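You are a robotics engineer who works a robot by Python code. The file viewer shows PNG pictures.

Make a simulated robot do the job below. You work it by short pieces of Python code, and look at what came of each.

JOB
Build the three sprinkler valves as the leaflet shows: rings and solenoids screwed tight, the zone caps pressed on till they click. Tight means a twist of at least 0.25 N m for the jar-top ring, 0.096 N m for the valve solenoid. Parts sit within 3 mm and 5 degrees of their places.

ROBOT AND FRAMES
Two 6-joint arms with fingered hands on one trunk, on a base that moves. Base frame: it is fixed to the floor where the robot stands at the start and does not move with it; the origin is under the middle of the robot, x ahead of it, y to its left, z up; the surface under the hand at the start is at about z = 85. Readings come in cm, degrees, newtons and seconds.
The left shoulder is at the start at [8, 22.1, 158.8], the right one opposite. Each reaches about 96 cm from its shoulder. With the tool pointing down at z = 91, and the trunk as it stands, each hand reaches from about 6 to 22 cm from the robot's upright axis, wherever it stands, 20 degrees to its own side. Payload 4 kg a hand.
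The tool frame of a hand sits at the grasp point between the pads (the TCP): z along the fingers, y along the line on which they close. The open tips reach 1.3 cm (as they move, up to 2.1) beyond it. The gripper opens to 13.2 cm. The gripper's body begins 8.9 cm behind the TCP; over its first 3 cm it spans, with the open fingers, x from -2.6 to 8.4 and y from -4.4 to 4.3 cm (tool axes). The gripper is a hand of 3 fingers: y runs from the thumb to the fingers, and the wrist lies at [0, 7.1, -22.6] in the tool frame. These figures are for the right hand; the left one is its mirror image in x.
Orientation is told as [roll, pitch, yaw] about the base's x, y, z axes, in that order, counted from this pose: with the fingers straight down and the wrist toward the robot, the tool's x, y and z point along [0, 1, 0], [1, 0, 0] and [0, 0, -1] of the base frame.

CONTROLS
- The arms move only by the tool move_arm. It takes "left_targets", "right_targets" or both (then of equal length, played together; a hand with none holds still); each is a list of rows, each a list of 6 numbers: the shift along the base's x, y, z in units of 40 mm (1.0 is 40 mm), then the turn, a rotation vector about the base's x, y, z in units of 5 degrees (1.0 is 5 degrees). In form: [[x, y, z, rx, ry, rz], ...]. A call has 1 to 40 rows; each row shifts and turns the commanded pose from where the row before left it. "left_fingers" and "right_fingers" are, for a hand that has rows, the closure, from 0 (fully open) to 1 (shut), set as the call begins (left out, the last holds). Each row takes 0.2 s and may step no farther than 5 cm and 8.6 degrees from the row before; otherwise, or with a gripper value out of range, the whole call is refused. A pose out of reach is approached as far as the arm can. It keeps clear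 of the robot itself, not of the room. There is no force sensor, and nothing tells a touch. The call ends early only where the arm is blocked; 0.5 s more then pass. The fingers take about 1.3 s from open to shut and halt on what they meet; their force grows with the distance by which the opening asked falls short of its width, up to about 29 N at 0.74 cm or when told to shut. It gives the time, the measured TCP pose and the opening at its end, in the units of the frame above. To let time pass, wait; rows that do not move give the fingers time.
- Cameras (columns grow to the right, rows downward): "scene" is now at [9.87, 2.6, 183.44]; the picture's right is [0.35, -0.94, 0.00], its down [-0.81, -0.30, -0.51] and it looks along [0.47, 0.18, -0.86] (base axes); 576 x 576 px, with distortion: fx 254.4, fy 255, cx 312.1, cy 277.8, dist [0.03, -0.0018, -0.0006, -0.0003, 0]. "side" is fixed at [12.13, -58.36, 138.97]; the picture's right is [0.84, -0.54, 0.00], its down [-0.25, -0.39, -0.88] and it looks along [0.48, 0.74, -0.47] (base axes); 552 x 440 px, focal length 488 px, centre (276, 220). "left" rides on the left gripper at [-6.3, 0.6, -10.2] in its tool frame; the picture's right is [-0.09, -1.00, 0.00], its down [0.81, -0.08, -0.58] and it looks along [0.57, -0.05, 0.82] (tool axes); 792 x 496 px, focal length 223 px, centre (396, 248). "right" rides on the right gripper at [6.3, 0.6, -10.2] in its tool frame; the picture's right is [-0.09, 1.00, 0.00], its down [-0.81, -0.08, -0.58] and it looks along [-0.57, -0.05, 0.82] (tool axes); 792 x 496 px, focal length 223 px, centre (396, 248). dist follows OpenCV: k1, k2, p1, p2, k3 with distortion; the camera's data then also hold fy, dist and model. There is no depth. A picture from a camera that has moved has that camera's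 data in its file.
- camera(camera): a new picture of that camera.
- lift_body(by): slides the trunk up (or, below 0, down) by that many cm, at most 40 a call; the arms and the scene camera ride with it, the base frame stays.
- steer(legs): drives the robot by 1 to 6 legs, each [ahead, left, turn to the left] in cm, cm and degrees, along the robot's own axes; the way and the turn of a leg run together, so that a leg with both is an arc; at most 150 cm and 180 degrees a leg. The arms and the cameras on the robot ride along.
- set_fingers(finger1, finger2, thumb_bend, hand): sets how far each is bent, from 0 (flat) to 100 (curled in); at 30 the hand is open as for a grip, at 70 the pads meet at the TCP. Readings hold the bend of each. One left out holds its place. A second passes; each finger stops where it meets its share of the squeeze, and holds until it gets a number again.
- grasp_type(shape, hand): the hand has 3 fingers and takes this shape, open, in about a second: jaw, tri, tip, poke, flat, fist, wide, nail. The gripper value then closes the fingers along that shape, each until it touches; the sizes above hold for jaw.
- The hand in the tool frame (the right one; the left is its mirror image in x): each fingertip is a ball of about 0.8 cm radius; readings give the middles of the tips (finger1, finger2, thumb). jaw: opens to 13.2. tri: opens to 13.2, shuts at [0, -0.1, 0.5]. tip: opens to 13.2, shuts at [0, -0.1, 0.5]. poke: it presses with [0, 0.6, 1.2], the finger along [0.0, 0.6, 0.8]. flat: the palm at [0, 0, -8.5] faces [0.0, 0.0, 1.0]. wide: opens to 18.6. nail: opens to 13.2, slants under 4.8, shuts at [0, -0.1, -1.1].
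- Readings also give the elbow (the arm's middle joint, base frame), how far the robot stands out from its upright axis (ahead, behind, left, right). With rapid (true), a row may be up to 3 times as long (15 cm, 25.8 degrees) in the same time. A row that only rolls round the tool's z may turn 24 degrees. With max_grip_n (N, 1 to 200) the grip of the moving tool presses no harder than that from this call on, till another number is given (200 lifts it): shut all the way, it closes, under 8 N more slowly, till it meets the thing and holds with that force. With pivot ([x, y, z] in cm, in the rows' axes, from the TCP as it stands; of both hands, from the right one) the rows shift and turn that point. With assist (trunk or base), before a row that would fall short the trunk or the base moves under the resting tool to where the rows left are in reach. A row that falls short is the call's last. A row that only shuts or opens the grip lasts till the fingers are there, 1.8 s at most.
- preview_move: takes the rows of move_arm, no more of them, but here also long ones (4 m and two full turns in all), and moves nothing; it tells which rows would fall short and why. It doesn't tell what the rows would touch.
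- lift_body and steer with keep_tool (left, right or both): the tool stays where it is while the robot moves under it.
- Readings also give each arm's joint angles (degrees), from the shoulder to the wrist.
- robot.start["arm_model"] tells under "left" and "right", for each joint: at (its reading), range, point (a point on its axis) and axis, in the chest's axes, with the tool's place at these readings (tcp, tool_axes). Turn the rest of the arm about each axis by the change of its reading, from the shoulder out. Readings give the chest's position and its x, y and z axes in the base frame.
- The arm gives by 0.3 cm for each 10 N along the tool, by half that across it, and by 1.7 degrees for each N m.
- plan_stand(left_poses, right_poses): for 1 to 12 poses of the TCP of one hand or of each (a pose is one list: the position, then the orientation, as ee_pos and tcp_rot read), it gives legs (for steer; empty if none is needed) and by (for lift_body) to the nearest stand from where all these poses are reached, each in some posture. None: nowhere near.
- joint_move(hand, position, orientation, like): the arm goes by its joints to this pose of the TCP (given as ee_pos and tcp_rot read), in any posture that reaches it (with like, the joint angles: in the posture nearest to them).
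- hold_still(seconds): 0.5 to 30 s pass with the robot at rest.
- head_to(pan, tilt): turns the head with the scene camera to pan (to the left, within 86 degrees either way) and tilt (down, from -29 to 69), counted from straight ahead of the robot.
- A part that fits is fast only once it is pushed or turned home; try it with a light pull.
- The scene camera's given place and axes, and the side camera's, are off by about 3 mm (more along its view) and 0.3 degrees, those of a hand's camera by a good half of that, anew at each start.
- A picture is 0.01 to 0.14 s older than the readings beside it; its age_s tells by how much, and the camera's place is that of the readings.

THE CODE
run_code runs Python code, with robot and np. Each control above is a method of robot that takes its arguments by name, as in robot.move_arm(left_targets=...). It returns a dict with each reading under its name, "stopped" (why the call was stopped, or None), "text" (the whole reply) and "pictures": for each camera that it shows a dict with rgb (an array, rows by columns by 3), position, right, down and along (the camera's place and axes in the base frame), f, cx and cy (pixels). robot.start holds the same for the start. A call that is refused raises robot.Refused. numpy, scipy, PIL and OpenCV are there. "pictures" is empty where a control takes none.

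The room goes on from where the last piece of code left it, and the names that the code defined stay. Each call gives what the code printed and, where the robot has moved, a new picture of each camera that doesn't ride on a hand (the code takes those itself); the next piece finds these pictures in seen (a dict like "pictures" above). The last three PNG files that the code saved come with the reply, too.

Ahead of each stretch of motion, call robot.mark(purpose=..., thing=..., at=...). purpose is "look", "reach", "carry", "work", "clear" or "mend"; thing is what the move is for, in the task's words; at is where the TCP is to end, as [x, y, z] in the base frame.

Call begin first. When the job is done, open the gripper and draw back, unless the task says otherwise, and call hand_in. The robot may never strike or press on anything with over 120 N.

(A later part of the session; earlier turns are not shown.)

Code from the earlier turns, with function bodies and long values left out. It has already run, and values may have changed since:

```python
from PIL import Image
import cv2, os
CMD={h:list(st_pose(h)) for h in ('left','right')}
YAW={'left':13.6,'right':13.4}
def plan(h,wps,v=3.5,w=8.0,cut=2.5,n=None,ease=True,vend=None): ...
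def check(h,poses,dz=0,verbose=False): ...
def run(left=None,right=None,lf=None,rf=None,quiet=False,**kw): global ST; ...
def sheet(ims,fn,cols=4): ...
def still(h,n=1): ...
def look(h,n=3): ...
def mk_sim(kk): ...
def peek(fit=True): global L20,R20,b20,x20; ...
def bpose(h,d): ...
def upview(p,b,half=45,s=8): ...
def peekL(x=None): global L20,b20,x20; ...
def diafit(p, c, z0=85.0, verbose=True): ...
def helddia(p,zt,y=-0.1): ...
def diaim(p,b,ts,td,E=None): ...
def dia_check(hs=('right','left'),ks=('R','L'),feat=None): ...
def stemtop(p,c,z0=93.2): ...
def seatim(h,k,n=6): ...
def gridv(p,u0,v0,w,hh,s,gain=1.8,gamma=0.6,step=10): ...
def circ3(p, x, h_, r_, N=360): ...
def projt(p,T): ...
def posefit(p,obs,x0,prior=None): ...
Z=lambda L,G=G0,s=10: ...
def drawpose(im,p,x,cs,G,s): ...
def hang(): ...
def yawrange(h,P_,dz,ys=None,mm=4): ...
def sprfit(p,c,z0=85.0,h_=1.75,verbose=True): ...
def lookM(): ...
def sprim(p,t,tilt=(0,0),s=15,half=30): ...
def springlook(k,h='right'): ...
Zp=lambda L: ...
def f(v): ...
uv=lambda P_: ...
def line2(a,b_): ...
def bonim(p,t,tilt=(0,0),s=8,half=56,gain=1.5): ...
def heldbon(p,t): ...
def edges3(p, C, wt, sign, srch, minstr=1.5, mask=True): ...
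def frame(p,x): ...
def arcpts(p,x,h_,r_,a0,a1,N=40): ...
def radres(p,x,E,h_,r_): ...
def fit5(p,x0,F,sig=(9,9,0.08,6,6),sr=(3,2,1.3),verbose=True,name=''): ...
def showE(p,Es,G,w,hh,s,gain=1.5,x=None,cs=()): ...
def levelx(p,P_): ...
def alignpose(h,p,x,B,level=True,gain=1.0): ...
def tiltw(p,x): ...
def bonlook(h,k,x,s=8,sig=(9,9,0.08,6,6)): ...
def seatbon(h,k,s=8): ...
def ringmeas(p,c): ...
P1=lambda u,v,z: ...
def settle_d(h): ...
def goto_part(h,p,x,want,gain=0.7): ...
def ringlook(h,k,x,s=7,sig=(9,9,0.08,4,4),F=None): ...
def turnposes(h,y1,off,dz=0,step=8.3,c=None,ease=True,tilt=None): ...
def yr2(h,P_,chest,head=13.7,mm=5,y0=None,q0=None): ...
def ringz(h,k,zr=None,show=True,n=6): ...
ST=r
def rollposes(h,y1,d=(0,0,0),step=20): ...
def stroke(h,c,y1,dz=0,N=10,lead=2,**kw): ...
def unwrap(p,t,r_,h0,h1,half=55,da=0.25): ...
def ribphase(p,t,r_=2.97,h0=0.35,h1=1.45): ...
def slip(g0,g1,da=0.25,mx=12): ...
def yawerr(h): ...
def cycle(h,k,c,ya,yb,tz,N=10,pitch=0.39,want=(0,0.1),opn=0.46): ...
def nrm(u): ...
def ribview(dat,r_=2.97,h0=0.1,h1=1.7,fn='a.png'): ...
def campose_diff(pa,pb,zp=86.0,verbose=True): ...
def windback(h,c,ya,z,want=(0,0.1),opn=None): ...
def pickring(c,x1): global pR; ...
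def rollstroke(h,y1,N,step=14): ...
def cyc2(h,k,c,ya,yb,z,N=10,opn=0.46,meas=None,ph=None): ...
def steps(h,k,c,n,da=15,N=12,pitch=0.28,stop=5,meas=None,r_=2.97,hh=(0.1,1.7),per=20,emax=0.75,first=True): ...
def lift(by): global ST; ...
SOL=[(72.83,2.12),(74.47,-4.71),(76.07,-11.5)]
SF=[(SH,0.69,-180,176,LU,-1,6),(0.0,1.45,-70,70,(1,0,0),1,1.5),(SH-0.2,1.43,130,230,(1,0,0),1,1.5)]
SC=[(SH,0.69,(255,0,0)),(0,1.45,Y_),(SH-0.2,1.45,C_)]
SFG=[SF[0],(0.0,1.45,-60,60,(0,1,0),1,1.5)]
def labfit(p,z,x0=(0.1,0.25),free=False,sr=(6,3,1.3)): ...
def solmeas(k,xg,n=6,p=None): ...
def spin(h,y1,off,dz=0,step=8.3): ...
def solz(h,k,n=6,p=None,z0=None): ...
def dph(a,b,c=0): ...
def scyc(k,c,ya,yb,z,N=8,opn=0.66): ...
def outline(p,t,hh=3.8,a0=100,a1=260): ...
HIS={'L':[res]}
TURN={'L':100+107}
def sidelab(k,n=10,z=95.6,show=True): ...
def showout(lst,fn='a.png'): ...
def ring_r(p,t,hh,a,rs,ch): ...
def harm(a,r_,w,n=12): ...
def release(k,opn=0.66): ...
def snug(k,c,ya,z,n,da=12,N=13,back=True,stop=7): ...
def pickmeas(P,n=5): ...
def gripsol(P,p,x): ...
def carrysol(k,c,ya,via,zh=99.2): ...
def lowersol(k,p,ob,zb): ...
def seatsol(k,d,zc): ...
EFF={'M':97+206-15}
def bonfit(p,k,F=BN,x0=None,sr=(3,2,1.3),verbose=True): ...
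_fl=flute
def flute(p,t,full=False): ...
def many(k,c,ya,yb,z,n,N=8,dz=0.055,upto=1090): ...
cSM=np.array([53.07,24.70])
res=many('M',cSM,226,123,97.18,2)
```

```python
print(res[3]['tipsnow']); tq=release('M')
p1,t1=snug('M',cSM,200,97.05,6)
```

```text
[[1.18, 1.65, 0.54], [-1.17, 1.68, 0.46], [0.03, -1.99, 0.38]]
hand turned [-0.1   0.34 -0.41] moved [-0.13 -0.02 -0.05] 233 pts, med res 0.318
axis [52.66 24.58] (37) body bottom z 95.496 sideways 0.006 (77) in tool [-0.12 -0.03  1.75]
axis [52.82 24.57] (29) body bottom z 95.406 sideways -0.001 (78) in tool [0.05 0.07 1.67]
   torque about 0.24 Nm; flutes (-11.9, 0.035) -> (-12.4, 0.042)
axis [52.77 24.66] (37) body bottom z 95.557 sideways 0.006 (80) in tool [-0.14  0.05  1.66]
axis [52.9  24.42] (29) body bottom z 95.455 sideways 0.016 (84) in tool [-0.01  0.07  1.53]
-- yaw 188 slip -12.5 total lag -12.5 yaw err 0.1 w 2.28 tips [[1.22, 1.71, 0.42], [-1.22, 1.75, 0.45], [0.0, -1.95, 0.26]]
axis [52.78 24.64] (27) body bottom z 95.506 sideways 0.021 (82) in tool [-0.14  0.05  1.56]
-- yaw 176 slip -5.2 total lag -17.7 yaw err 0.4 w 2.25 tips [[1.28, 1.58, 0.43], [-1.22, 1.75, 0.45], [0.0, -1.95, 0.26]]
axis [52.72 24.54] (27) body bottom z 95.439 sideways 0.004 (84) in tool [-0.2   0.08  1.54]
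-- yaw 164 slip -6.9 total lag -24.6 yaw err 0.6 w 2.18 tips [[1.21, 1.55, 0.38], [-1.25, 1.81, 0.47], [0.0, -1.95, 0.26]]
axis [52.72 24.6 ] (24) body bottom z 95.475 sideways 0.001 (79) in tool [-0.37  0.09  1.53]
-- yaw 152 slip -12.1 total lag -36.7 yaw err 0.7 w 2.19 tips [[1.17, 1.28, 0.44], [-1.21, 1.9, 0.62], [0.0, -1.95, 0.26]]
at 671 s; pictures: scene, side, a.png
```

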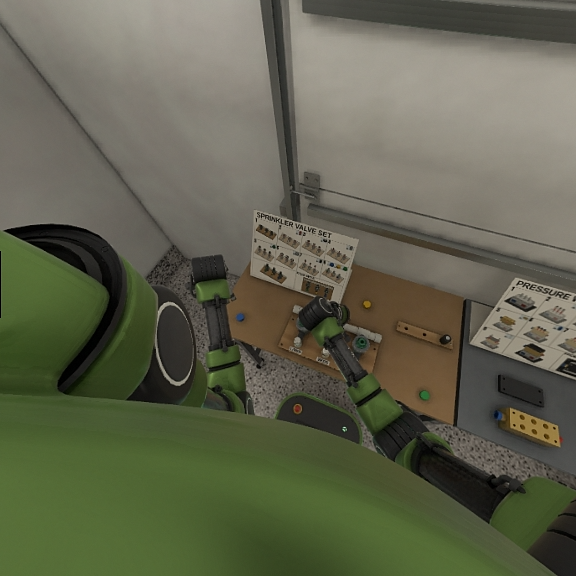

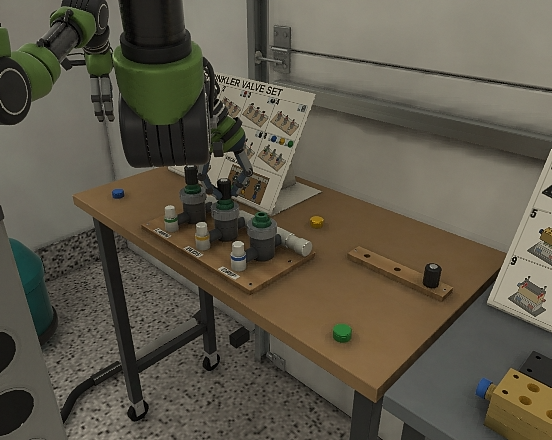

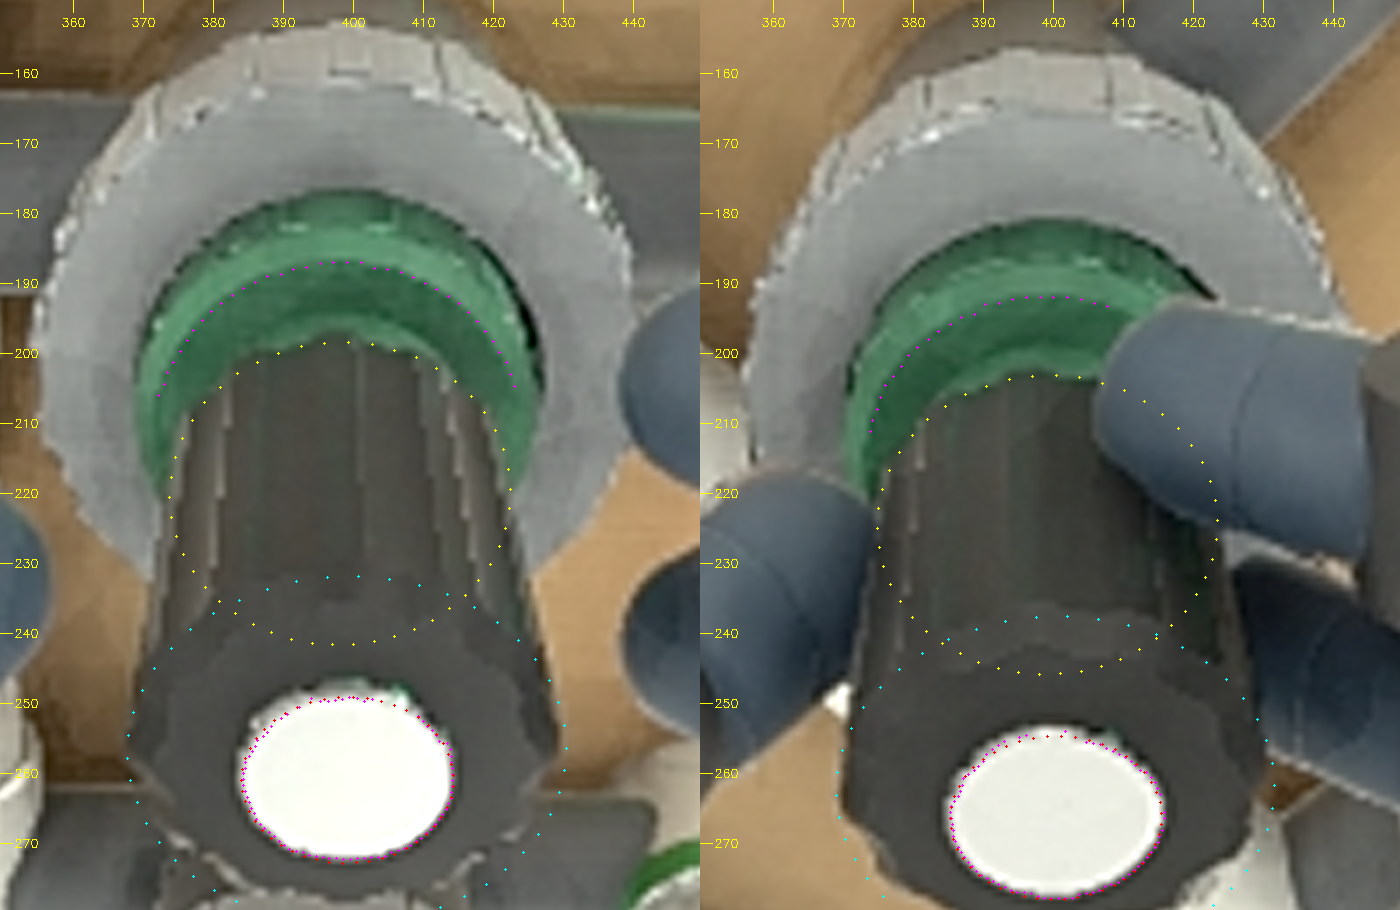

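```python
robot.mark(purpose='clear',thing='valve solenoid',at=[52.8,24.6,102.5])
tq=release('M',opn=0.62)
P3=np.array(SOL[2])+[0.53,0.2]; print(yr2('right',[*P3,88.2],ST['chest position']),yr2('right',[*P3,94],ST['chest position']),yr2('right',[55.4,13.9,97.5],ST['chest position']))
c0=CMD['right'][0]; yp=160
wps=[(c0[0],c0[1],103.2,YAW['right']),(59,15.5,102.3,154),(P3[0]-1,P3[1]+2,97,yp),(*P3,94.5,yp),(*P3,88.18,yp)]
ps_=plan('right',wps,v=3.6,w=7.5,cut=1.6)
ps_=ps_[:-1]+[0.35*ps_[-2]+0.65*ps_[-1],ps_[-1]] if np.linalg.norm(ps_[-1][:3]-ps_[-2][:3])>0.9 else ps_
print(np.array(ps_)[:,:4].round(1),check('right',ps_))
```

```text
hand turned [ 0.09 -0.03 -0.73] moved [0.09 0.29 0.02] 397 pts, med res 0.036
axis [52.71 24.71] (37) body bottom z 95.524 sideways 0.002 (73) in tool [-0.09  0.02  1.63]
axis [52.72 24.6 ] (24) body bottom z 95.473 sideways 0.001 (79) in tool [-0.38  0.08  1.53]
   torque about 0.43 Nm; flutes (-2.0, 0.042) -> (-2.5, 0.044)
([172, 52], 47.7) ([168, 44], 47.7) ([211, 119], 35.9)
[[ 53.1  24.7  99.  152. ]
 [ 53.2  24.5 102.6 152. ]
 [ 55.1  21.7 102.9 152.7]
 [ 57.   18.7 102.6 153.3]
 [ 58.9  15.7 102.3 154. ]
 [ 60.9  12.7 101.7 154.7]
 [ 62.8   9.8 101.1 155.4]
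 [ 64.8   6.9 100.5 156.1]
 [ 66.7   3.9  99.8 156.8]
 [ 68.7   1.   99.2 157.5]
 [ 70.7  -1.9  98.6 158.2]
 [ 72.6  -4.9  98.  158.9]
 [ 74.6  -7.8  97.3 159.6]
 [ 76.1 -10.4  95.6 160. ]
 [ 76.6 -11.3  92.3 160. ]
 [ 76.6 -11.3  89.4 160. ]
 [ 76.6 -11.3  88.6 160. ]
 [ 76.6 -11.3  88.2 160. ]] ((np.float64(14.8), 1, array([ -51.,    7.,   94.,  -41., -100.,  -96.])), array([  11.,    8.,   69.,  -22.,  -41., -146.]))
at 672 s; pictures: scene, side
```

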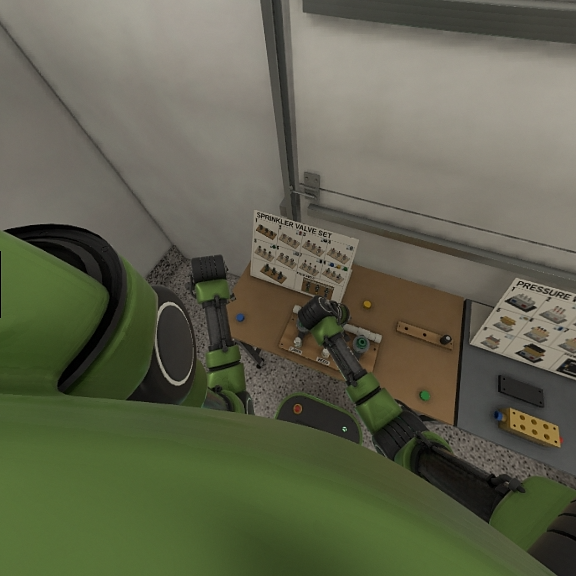

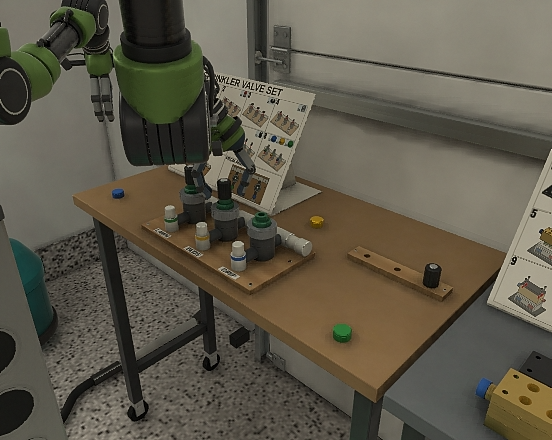

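```python
robot.mark(purpose='reach',thing='valve solenoid',at=[76.3,-11.5,88.2])
run(right=ps_+ps_[-1:])
pR,x1=pickmeas(SOL[2])
```

```text
t=676.0 right at [ 76.26 -11.79  88.01] rot [-0.1, -0.1, 160.1] err [-0.34 -0.49 -0.17] [0.13 0.06 0.1 ] w=4.92 q=[12.0, 7.0, 0.0, 70.3, -20.7, -41.3, -147.2] chest z 158.72
solenoid pose [-0.099, 0.225, 1.829, -0.164, 0.059] [(89, 0.005), (35, -0.017)]
[ 76.09 -11.49  86.22] [ 76.27 -11.66  88.05]
at 676 s; pictures: scene, side, a.png
```

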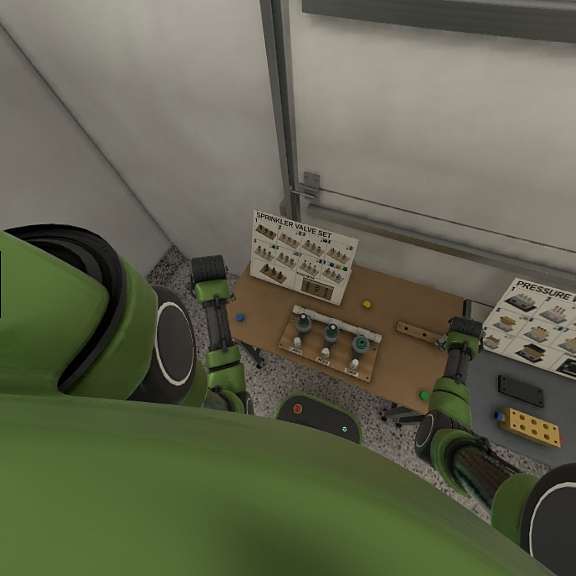

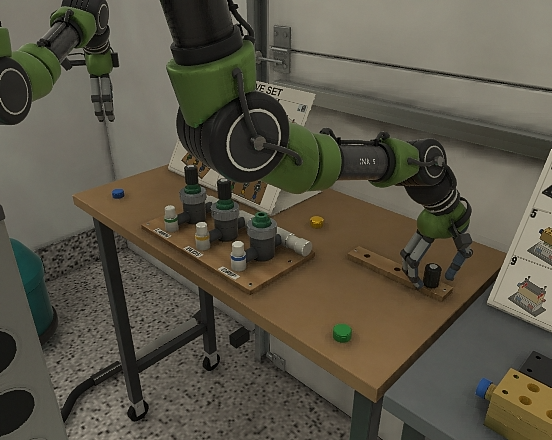

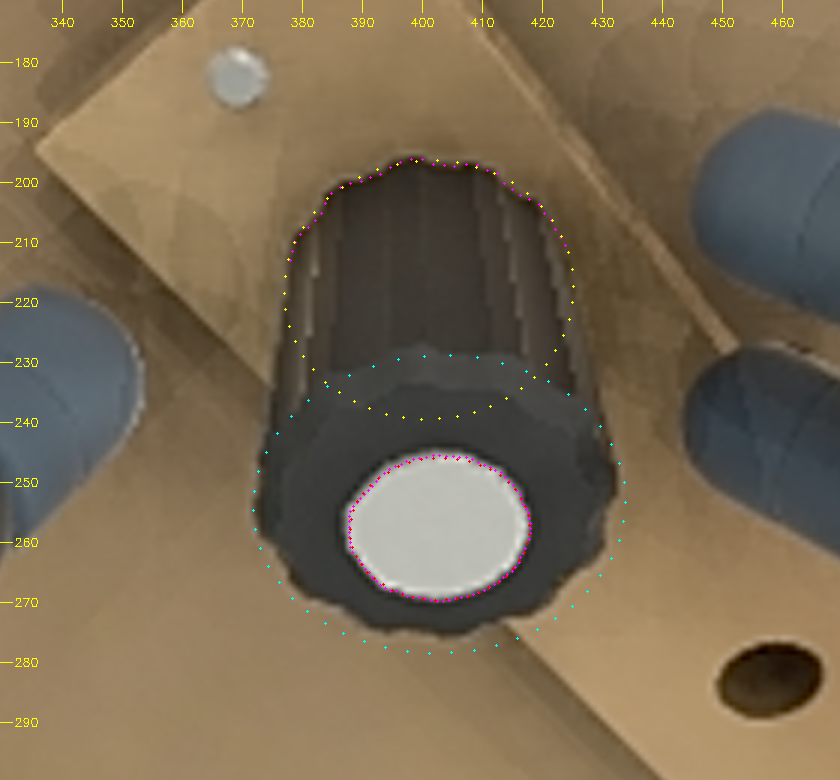

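```python
run(right=still('right',1),rf=1.0,max_grip_n=6)
pR=look('right',6); print(pR['tipsnow']); x1,E=fit5(pR,x1,SF[:2],sig=(9,9,0.01,6,6),name='gripped'); print(tiltw(pR,x1))
Image.fromarray(showE(pR,E,(330,170),140,130,6,x=x1,cs=SC)).save('a.png')
xg=x1.copy()
ps_=carrysol('R',(55.45,13.98),210,[(72,-6.5,99.8,170),(60,9,101.3,201)]); print(np.array(ps_)[:,:4].round(1),check('right',ps_))
```

```text
t=678.4 right at [ 76.27 -11.62  88.01] rot [0.0, -0.1, 160.1] err [-0.33 -0.32 -0.17] [0.03 0.09 0.1 ] w=2.14 q=[11.8, 7.0, 0.0, 70.2, -21.0, -41.2, -146.9] chest z 158.72
[[1.12, 1.86, 0.53], [-1.13, 1.9, 0.54], [-0.06, -1.87, 0.45]]
gripped pose [-0.119, 0.225, 1.824, -2.026, 1.222] [(88, 0.019), (26, 0.014)]
[-0.4  2.3]
[[ 76.6 -11.3  88.7 160. ]
 [ 76.6 -11.3  89.6 160. ]
 [ 76.6 -11.3  91.5 160. ]
 [ 75.6 -10.3  94.5 162.2]
 [ 74.   -8.5  96.9 165.7]
 [ 72.2  -6.7  99.2 169.6]
 [ 70.2  -4.1 100.  174.7]
 [ 68.1  -1.5 100.3 180.1]
 [ 66.    1.2 100.5 185.5]
 [ 63.9   3.9 100.8 190.8]
 [ 61.9   6.6 101.1 196.2]
 [ 59.7   9.3 101.2 201.4]
 [ 57.5  11.9 101.  206.1]
 [ 55.8  13.8 100.3 209.7]
 [ 55.7  14.   99.2 210. ]] ((np.float64(7.3), 11, array([ -21.,  -12.,  112.,  -10.,  -62., -165.])), array([ -31.,  -13.,  110.,  -11.,  -59., -163.]))
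at 678 s; pictures: scene, side, a.png
```

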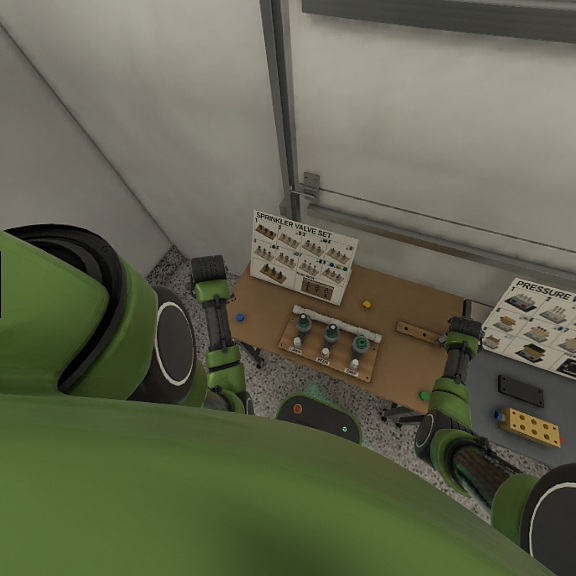

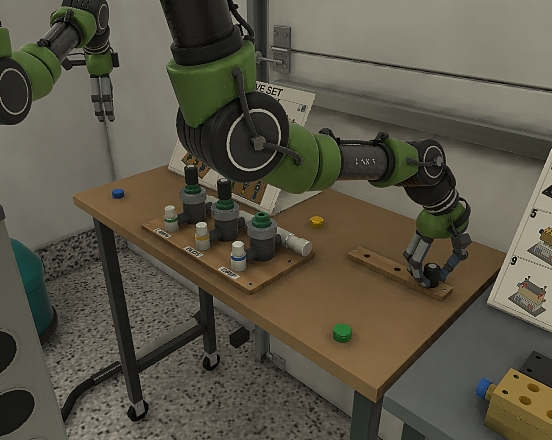

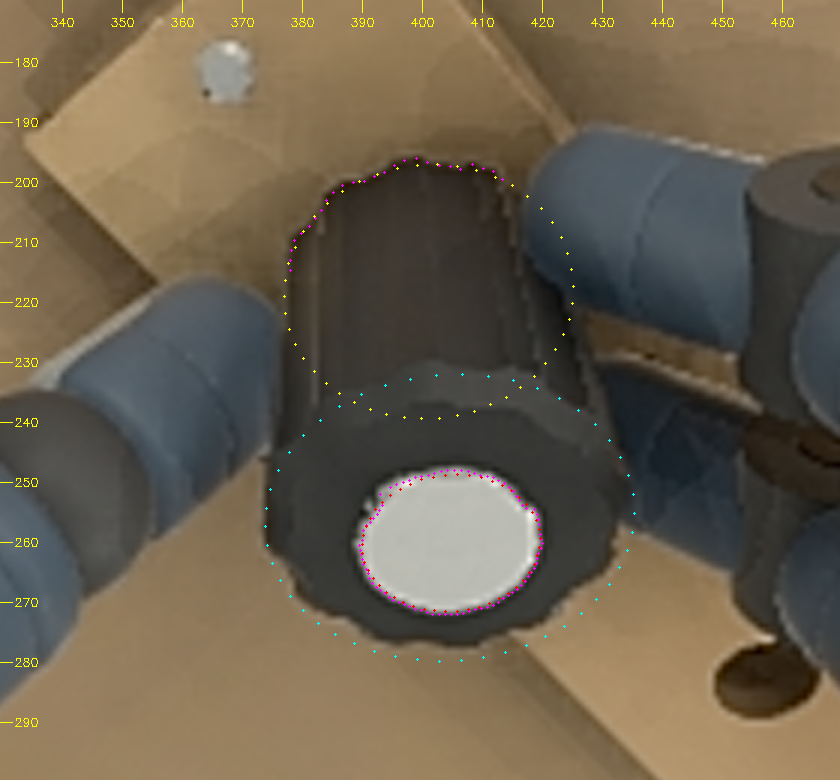

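```python
robot.mark(purpose='carry',thing='valve solenoid',at=[55.3,13.9,97.8])
run(right=ps_+ps_[-1:]*2)
pR,xl,ob,im=solmeas('R',xg)
x1,E1=fit5(pR,xg,SFG,sig=(9,9,0.01,6,6),name='sol'); print(tiltw(pR,x1),pR['tipsnow'])
Image.fromarray(showE(pR,E1,(350,150),100,140,8,x=x1,cs=SC,gain=2.0)).save('a.png')
```

```text
t=681.9 right at [55.25 13.81 99.32] rot [-0.1, -0.4, -150.1] err [-0.45 -0.18  0.12] [-0.11  0.4  -0.1 ] w=2.16 q=[-31.9, -13.9, 0.0, 111.1, -11.5, -59.1, -161.9] chest z 158.7
label moved [ 0.   -0.04] free z 1.71 tilt [-1.7  1.3] bottom [54.99 13.85 97.42] bonnet [55.22 13.91] 37 off [-0.23 -0.06] tcp [55.26 13.87 99.24] err z 0.12
sol pose [-0.161, 0.209, 1.821, -1.241, 0.956] [(89, 0.017), (16, 0.017)]
[-1.   0.8] [[1.12, 1.86, 0.53], [-1.22, 1.98, 0.52], [-0.06, -1.87, 0.45]]
at 682 s; pictures: scene, side, a.png
```

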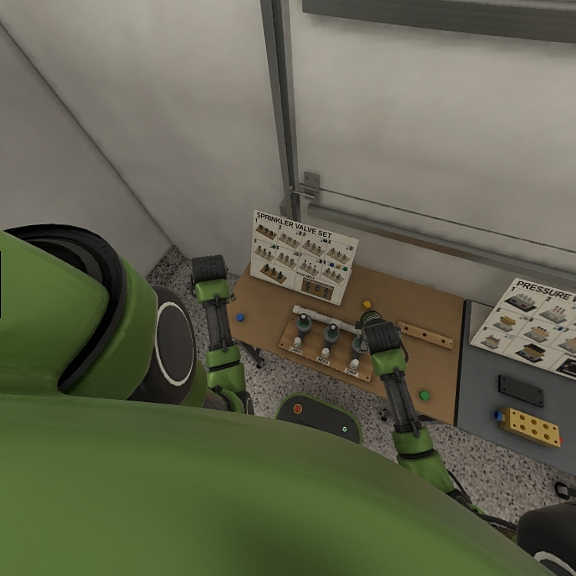

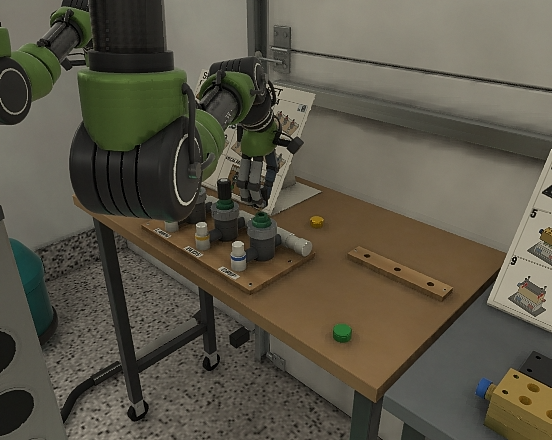

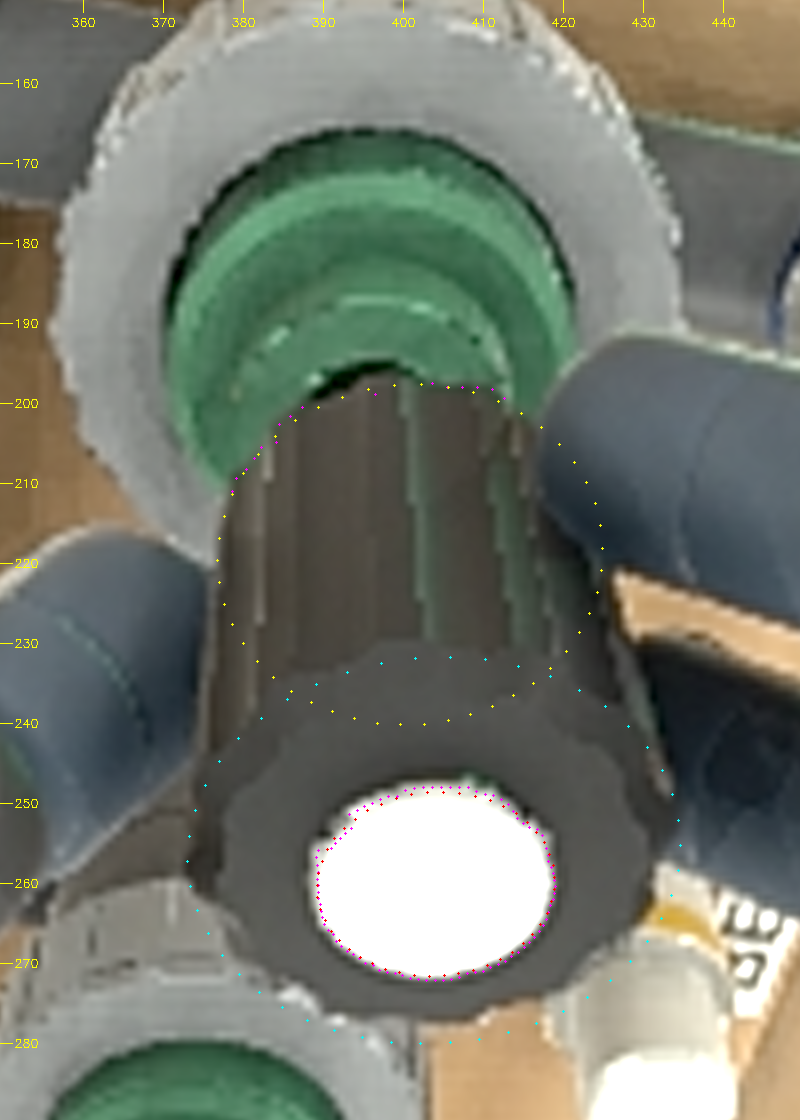

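```python
xg=np.array([-0.15,0.21,1.83,-1.45,0.95])
pR,ob=lowersol('R',pR,ob,96.35)
```

```text
t=682.9 right at [55.64 13.75 98.21] rot [-1.2, -0.5, -149.9] err [-0.3  -0.23  0.08] [-0.19 -0.1   0.1 ] w=2.16 q=[-30.4, -13.7, 0.0, 109.2, -9.5, -57.0, -163.3] chest z 158.7
label moved [-0.01 -0.  ] free z 1.72 tilt [-0.5  0.1] bottom [55.19 13.8  96.38] bonnet [55.14 13.85] 32 off [ 0.05 -0.05] tcp [55.48 13.75 98.2 ] err z 0.08
at 683 s; pictures: scene, side, a.png
```

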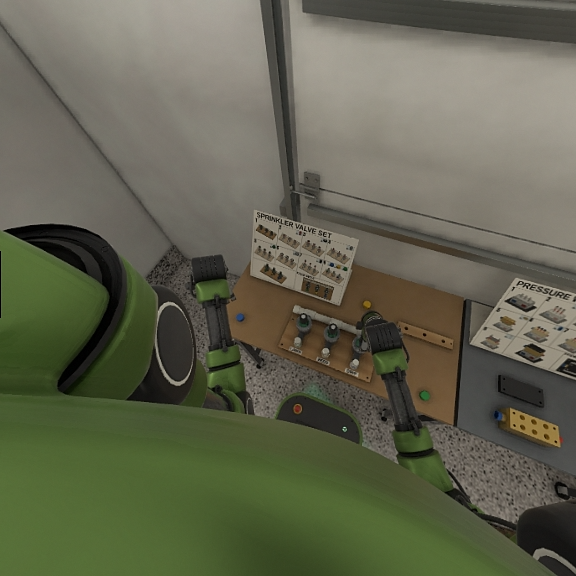

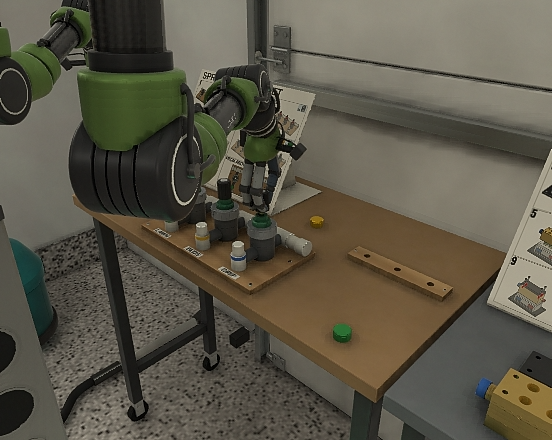

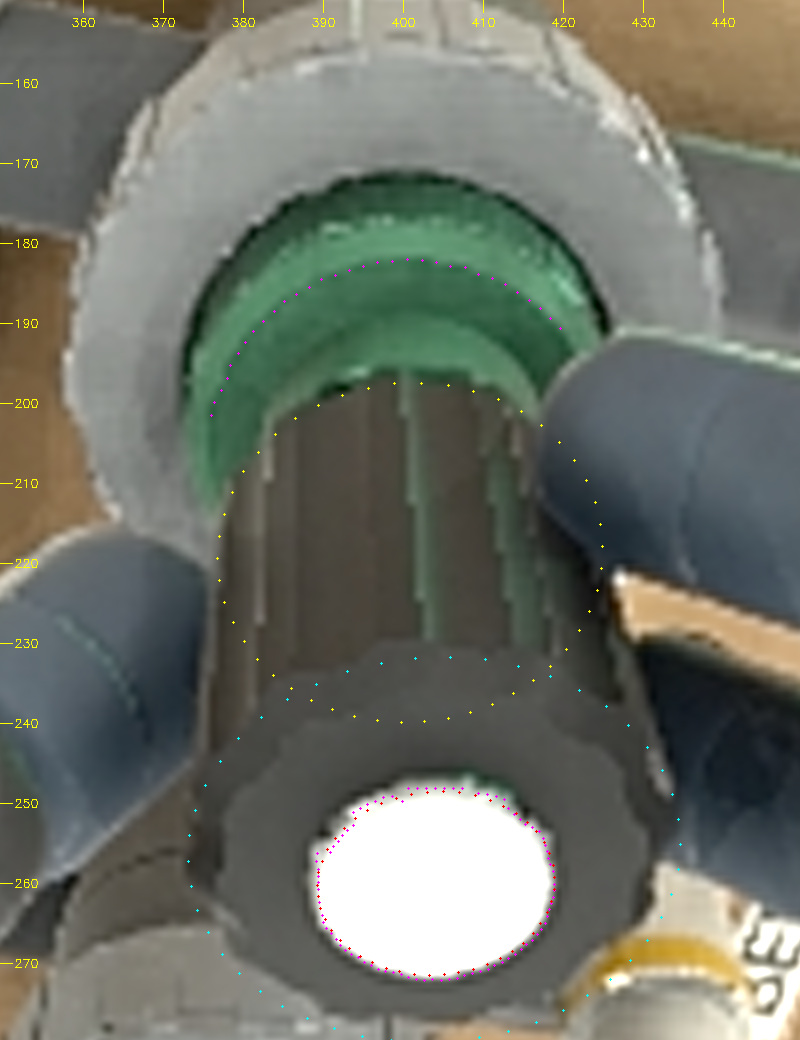

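```python
pR,ob=seatsol('R',(-0.02,0.03),97.58)
```

```text
t=683.7 right at [55.5  13.85 97.78] rot [-1.1, -0.5, -149.9] err [-0.42 -0.16  0.2 ] [-0.27 -0.15  0.1 ] w=2.16 q=[-30.5, -13.5, 0.0, 108.2, -9.6, -56.2, -163.1] chest z 158.76
label moved [-0.1   0.03] free z 1.76 tilt [-0.6  0.1] bottom [55.26 13.92 95.96] bonnet [55.21 13.91] 31 off [0.05 0.01] tcp [55.55 13.88 97.79] err z 0.2
at 684 s; pictures: scene, side, a.png
```

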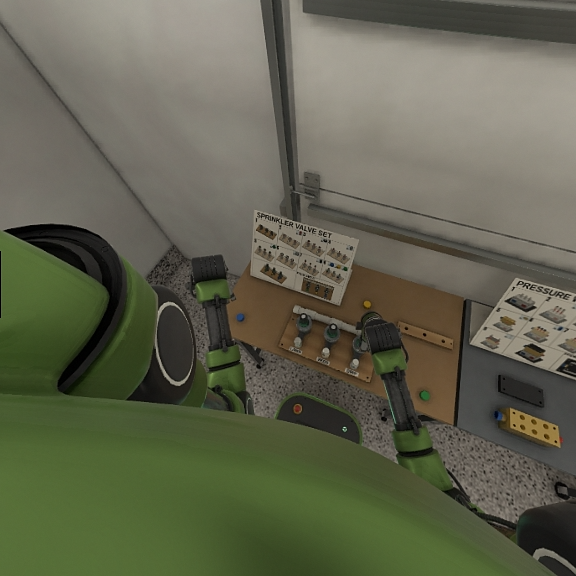

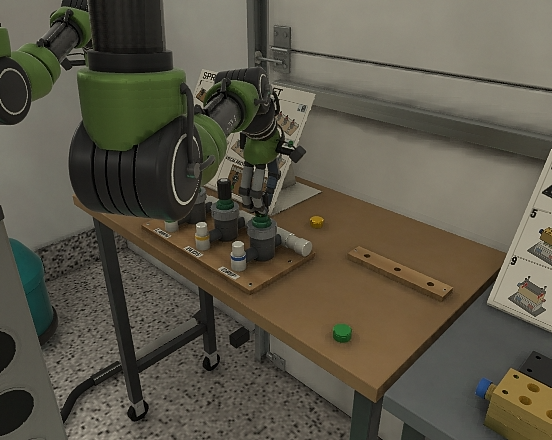

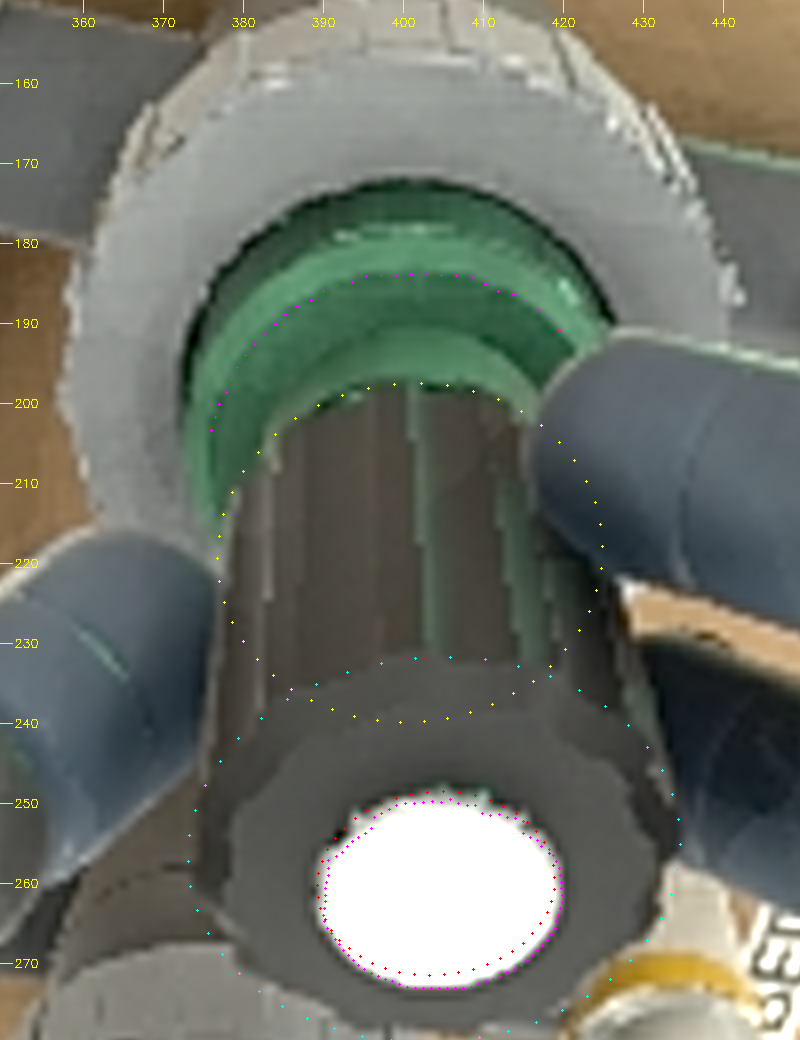

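```python
robot.mark(purpose='work',thing='valve solenoid',at=[55.3,13.9,97.6])
off=(-0.17,0.24)
ps_=spin('right',122,off,dz=-0.03); print(check('right',ps_)); cSR=(CMD['right'][0]+CMD['right'][1]@[*off,0.45])[:2]; print(cSR)
assert check('right',ps_)[0][0]>3
run(right=ps_)
pR,t,z,im=solz('right','R'); Image.fromarray(im).save('a.png'); print(flute(pR,t))
for ya,yb in ((212,118),(213,116),(214,113)): print(check('right',[np.array([*cSR,97.4,y,0,0]) for y in list(np.linspace(122,ya,8))+list(np.linspace(ya,yb,8))]))
```

```text
((np.float64(9.8), 11, array([ -39.,   -1.,   95.,  -39., -105.,  -76.])), array([ -39.,   -1.,   95.,  -39., -105.,  -76.]))
[55.61 14.05]
t=686.6 right at [55.24 13.52 97.79] rot [-1.4, -0.3, 122.2] err [-0.35 -0.23  0.24] [-0.17 -0.09  0.2 ] w=2.14 q=[-39.2, -1.8, 0.0, 96.8, -38.8, -105.8, -76.2] chest z 158.75
axis [55.21 13.88] (31) body bottom z 95.947 sideways 0.014 (88) in tool [-0.06  0.29  1.64]
(-3.4, 0.021)
((np.float64(6.6), 15, array([ -39.,    2.,   92.,  -38., -108.,  -74.])), array([ -39.,    2.,   92.,  -38., -108.,  -74.]))
((np.float64(5.5), 15, array([ -38.,    2.,   92.,  -38., -109.,  -72.])), array([ -38.,    2.,   92.,  -38., -109.,  -72.]))
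((np.float64(3.9), 15, array([ -38.,    2.,   91.,  -37., -111.,  -70.])), array([ -38.,    2.,   91.,  -37., -111.,  -70.]))
at 687 s; pictures: scene, side, a.png
```

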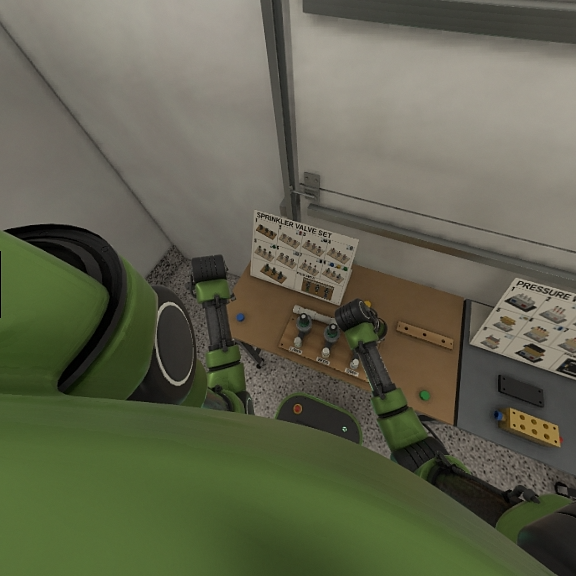

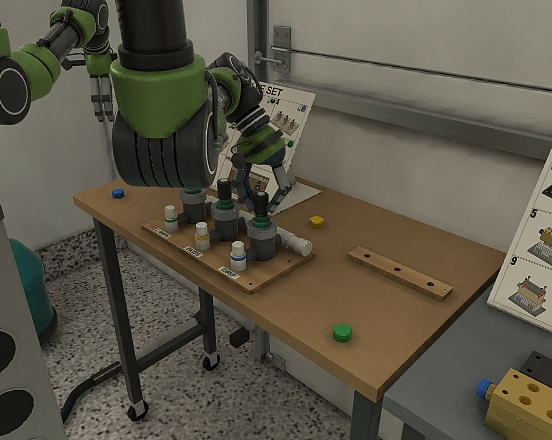

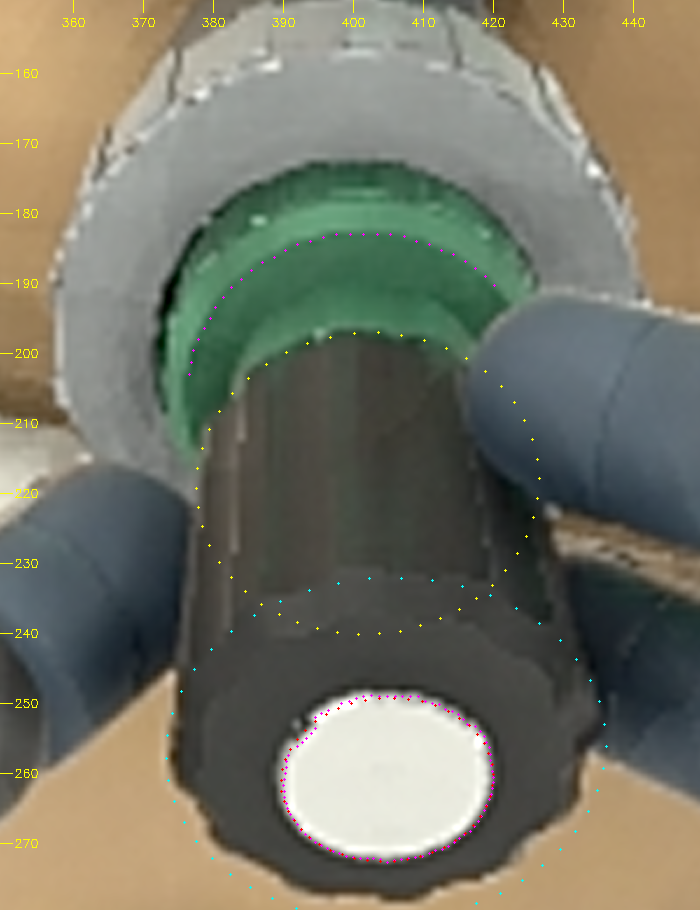

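```python
HIS['R']=[]; TURN['R']=88; EFF['R']=88; cSR=np.array([55.57,14.03])
res=many('R',cSR,214,115,97.58,3)
```

```text
axis [55.26 13.85] (37) body bottom z 96.028 sideways -0.006 (82) in tool [-0.03  0.06  1.68]
axis [55.21 13.94] (30) body bottom z 96.038 sideways 0.014 (76) in tool [-0.06  0.07  1.65]
== t=692.6 z 96.028 -> 96.038; slip -0.7 (amp 0.034 0.035); yaw err 0.1; w 2.13 q [-38.9, 0.7, 0.0, 94.0, -37.6, -111.1, -71.5]
axis [55.17 14.02] (37) body bottom z 95.981 sideways -0.002 (78) in tool [0.   0.   1.58]
axis [55.31 13.9 ] (28) body bottom z 95.985 sideways 0.023 (81) in tool [-0.11  0.06  1.64]
== t=699.4 z 95.981 -> 95.985; slip 6.8 (amp 0.030 0.037); yaw err 0.3; w 2.36 q [-39.1, 0.3, 0.0, 94.3, -37.9, -110.7, -71.1]
{'L': 1210, 'M': 1127, 'R': 286} {'M': 1083.2, 'R': 285.3}
at 699 s; pictures: scene, side, a.png
```

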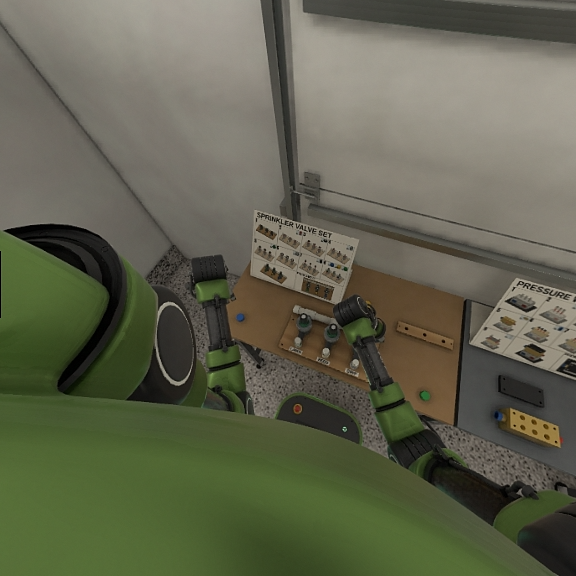

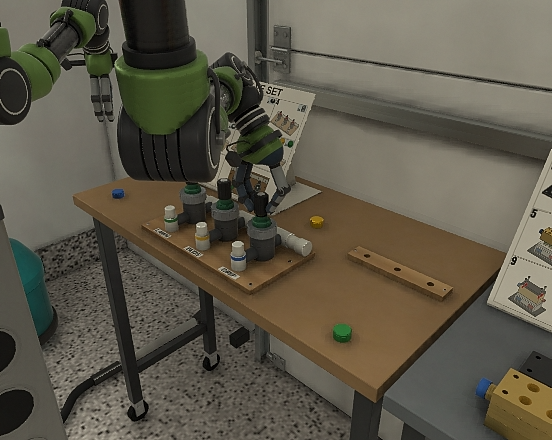

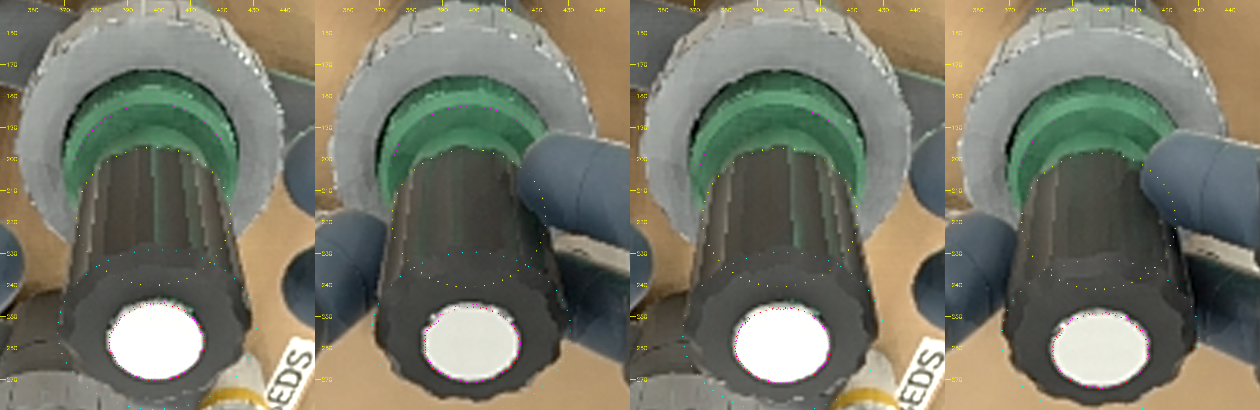

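```python
for r_ in HIS['R']: print(r_[3]['tipsnow'],np.array(flute(*r_[:2],True)),np.array(flute(*r_[3:5],True)))
tq=release('R'); pR,t,z,im=solz('right','R',n=8); Image.fromarray(im).save('a.png')
```

```text
[[1.18, 1.68, 0.5], [-1.17, 1.69, 0.62], [-0.01, -2.05, 0.38]] [-1.1   0.04  1.28 -1.3   0.03  1.43] [-2.    0.04  1.33 -2.1   0.03  1.44]
[[1.26, 1.58, 0.5], [-1.13, 1.68, 0.44], [0.06, -2.14, 0.39]] [5.2  0.05 1.26 5.9  0.03 1.43] [11.9   0.04  1.38 13.5   0.04  1.43]
hand turned [ 0.27  0.26 -0.19] moved [ 0.06 -0.06  0.13] 242 pts, med res 0.187
axis [55.17 14.1 ] (37) body bottom z 95.920 sideways -0.012 (86) in tool [-0.03  0.14  1.64]
axis [55.31 13.89] (28) body bottom z 95.987 sideways 0.025 (80) in tool [-0.11  0.06  1.63]
   torque about 0.11 Nm; flutes (12.6, 0.038) -> (11.1, 0.042)
axis [55.17 14.1 ] (37) body bottom z 95.919 sideways -0.012 (86) in tool [-0.03  0.14  1.64]
at 701 s; pictures: scene, side, a.png
```

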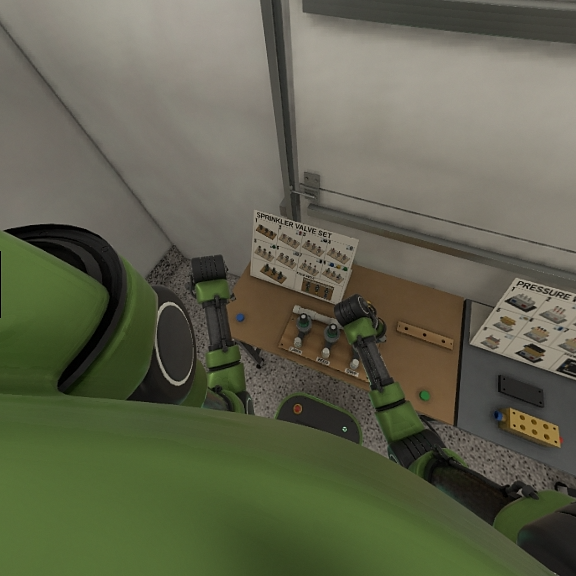

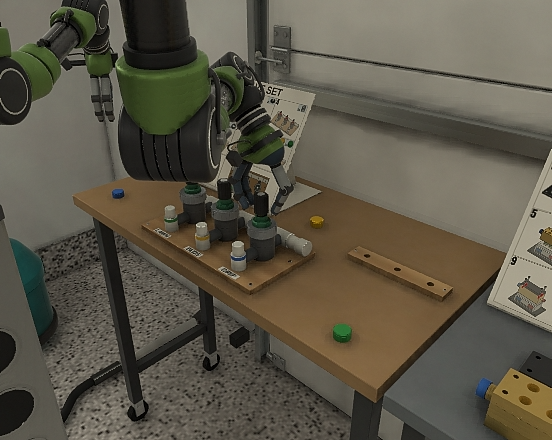

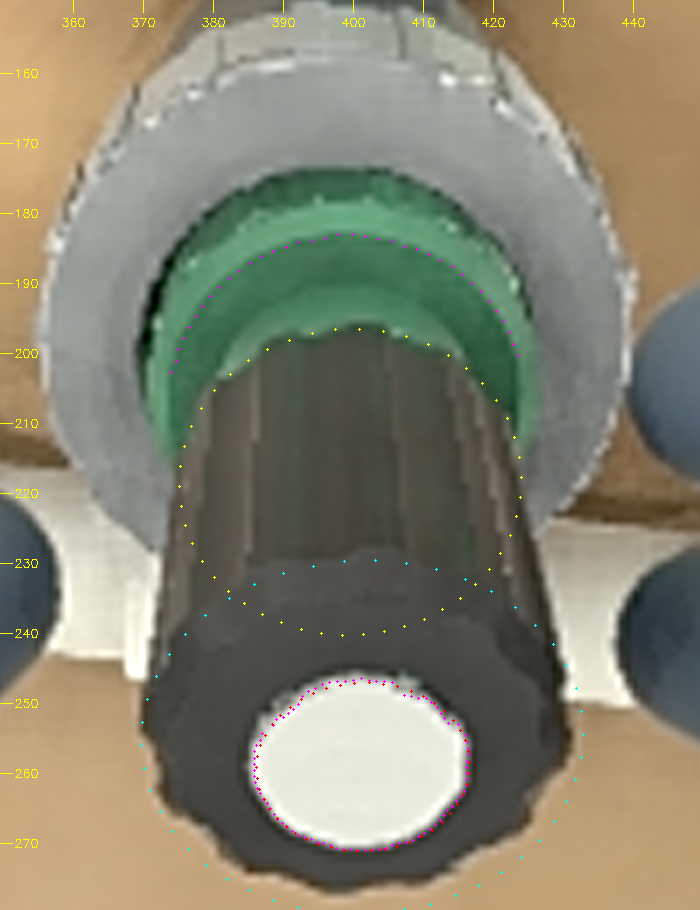

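```python
def scyc(k,c,ya,yb,z,N=8,opn=0.66):
    h='right'; windback(h,c,ya,z,want=(0,0.02),opn=opn)
    pp,tp,zp,_=solz(h,k,n=3); assert np.abs(tp[:2]).max()<0.4 and not ST['stopped']
    run(right=still(h,1),rf=1.0,max_grip_n=N,quiet=True); wc=ST[h+'_gripper_width']
    p0,t0,z0,im0=solz(h,k,n=3)
    p_=CMD[h][0]; n=int(np.ceil(abs(yb-ya)/14+1.0)); wt=np.ones(n); wt[0]=0.55; wt[-1]=0.45
    ps=[np.array([*p_,ya+f*(yb-ya),0,0]) for f in np.cumsum(wt)/wt.sum()]; assert check(h,ps)[0][0]>3
    run(right=ps,quiet=True)
    p1,t1,z1,im1=solz(h,k,n=3); fp=flute(pp,tp); f0=flute(p0,t0); f1=flute(p1,t1)
    print(f'== t={ST["time_s"]} z {zp:.3f} {z0:.3f} -> {z1:.3f}; on closing {dph(fp[0],f0[0]):.1f} (w {wc}) slip {dph(f0[0],f1[0]):.1f} (amp {f0[1]:.3f} {f1[1]:.3f}); yaw err {yawerr(h)}; w {ST[h+"_gripper_width"]}')
    return (p0,t0,z0,p1,t1,z1),[im0,im1],dph(f0[0],f1[0])
EFF['R']=262
res=many('R',cSR,214,115,97.5,2)
```

```text
axis [55.26 13.88] (37) body bottom z 95.949 sideways 0.000 (73) in tool [-0.06  0.03  1.58]
axis [55.26 13.89] (29) body bottom z 95.931 sideways 0.016 (81) in tool [-0.06  0.01  1.59]
axis [55.35 13.97] (29) body bottom z 95.951 sideways 0.009 (63) in tool [-0.09  0.15  1.64]
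== t=706.7 z 95.949 95.931 -> 95.951; on closing -0.6 (w 2.14) slip -3.0 (amp 0.032 0.039); yaw err -0.2; w 2.11
axis [55.09 13.82] (37) body bottom z 95.835 sideways 0.005 (82) in tool [-0.01  0.04  1.51]
axis [55.09 14.05] (28) body bottom z 95.897 sideways 0.016 (85) in tool [-0.07  0.1   1.55]
axis [55.31 13.81] (29) body bottom z 95.810 sideways 0.006 (75) in tool [-0.07  0.1   1.53]
== t=714.2 z 95.835 95.897 -> 95.810; on closing -0.3 (w 2.12) slip 1.1 (amp 0.040 0.038); yaw err 0.2; w 2.16
{'L': 1210, 'M': 1127, 'R': 484} {'M': 1083.2, 'R': 457.0}
at 714 s; pictures: scene, side, a.png
```

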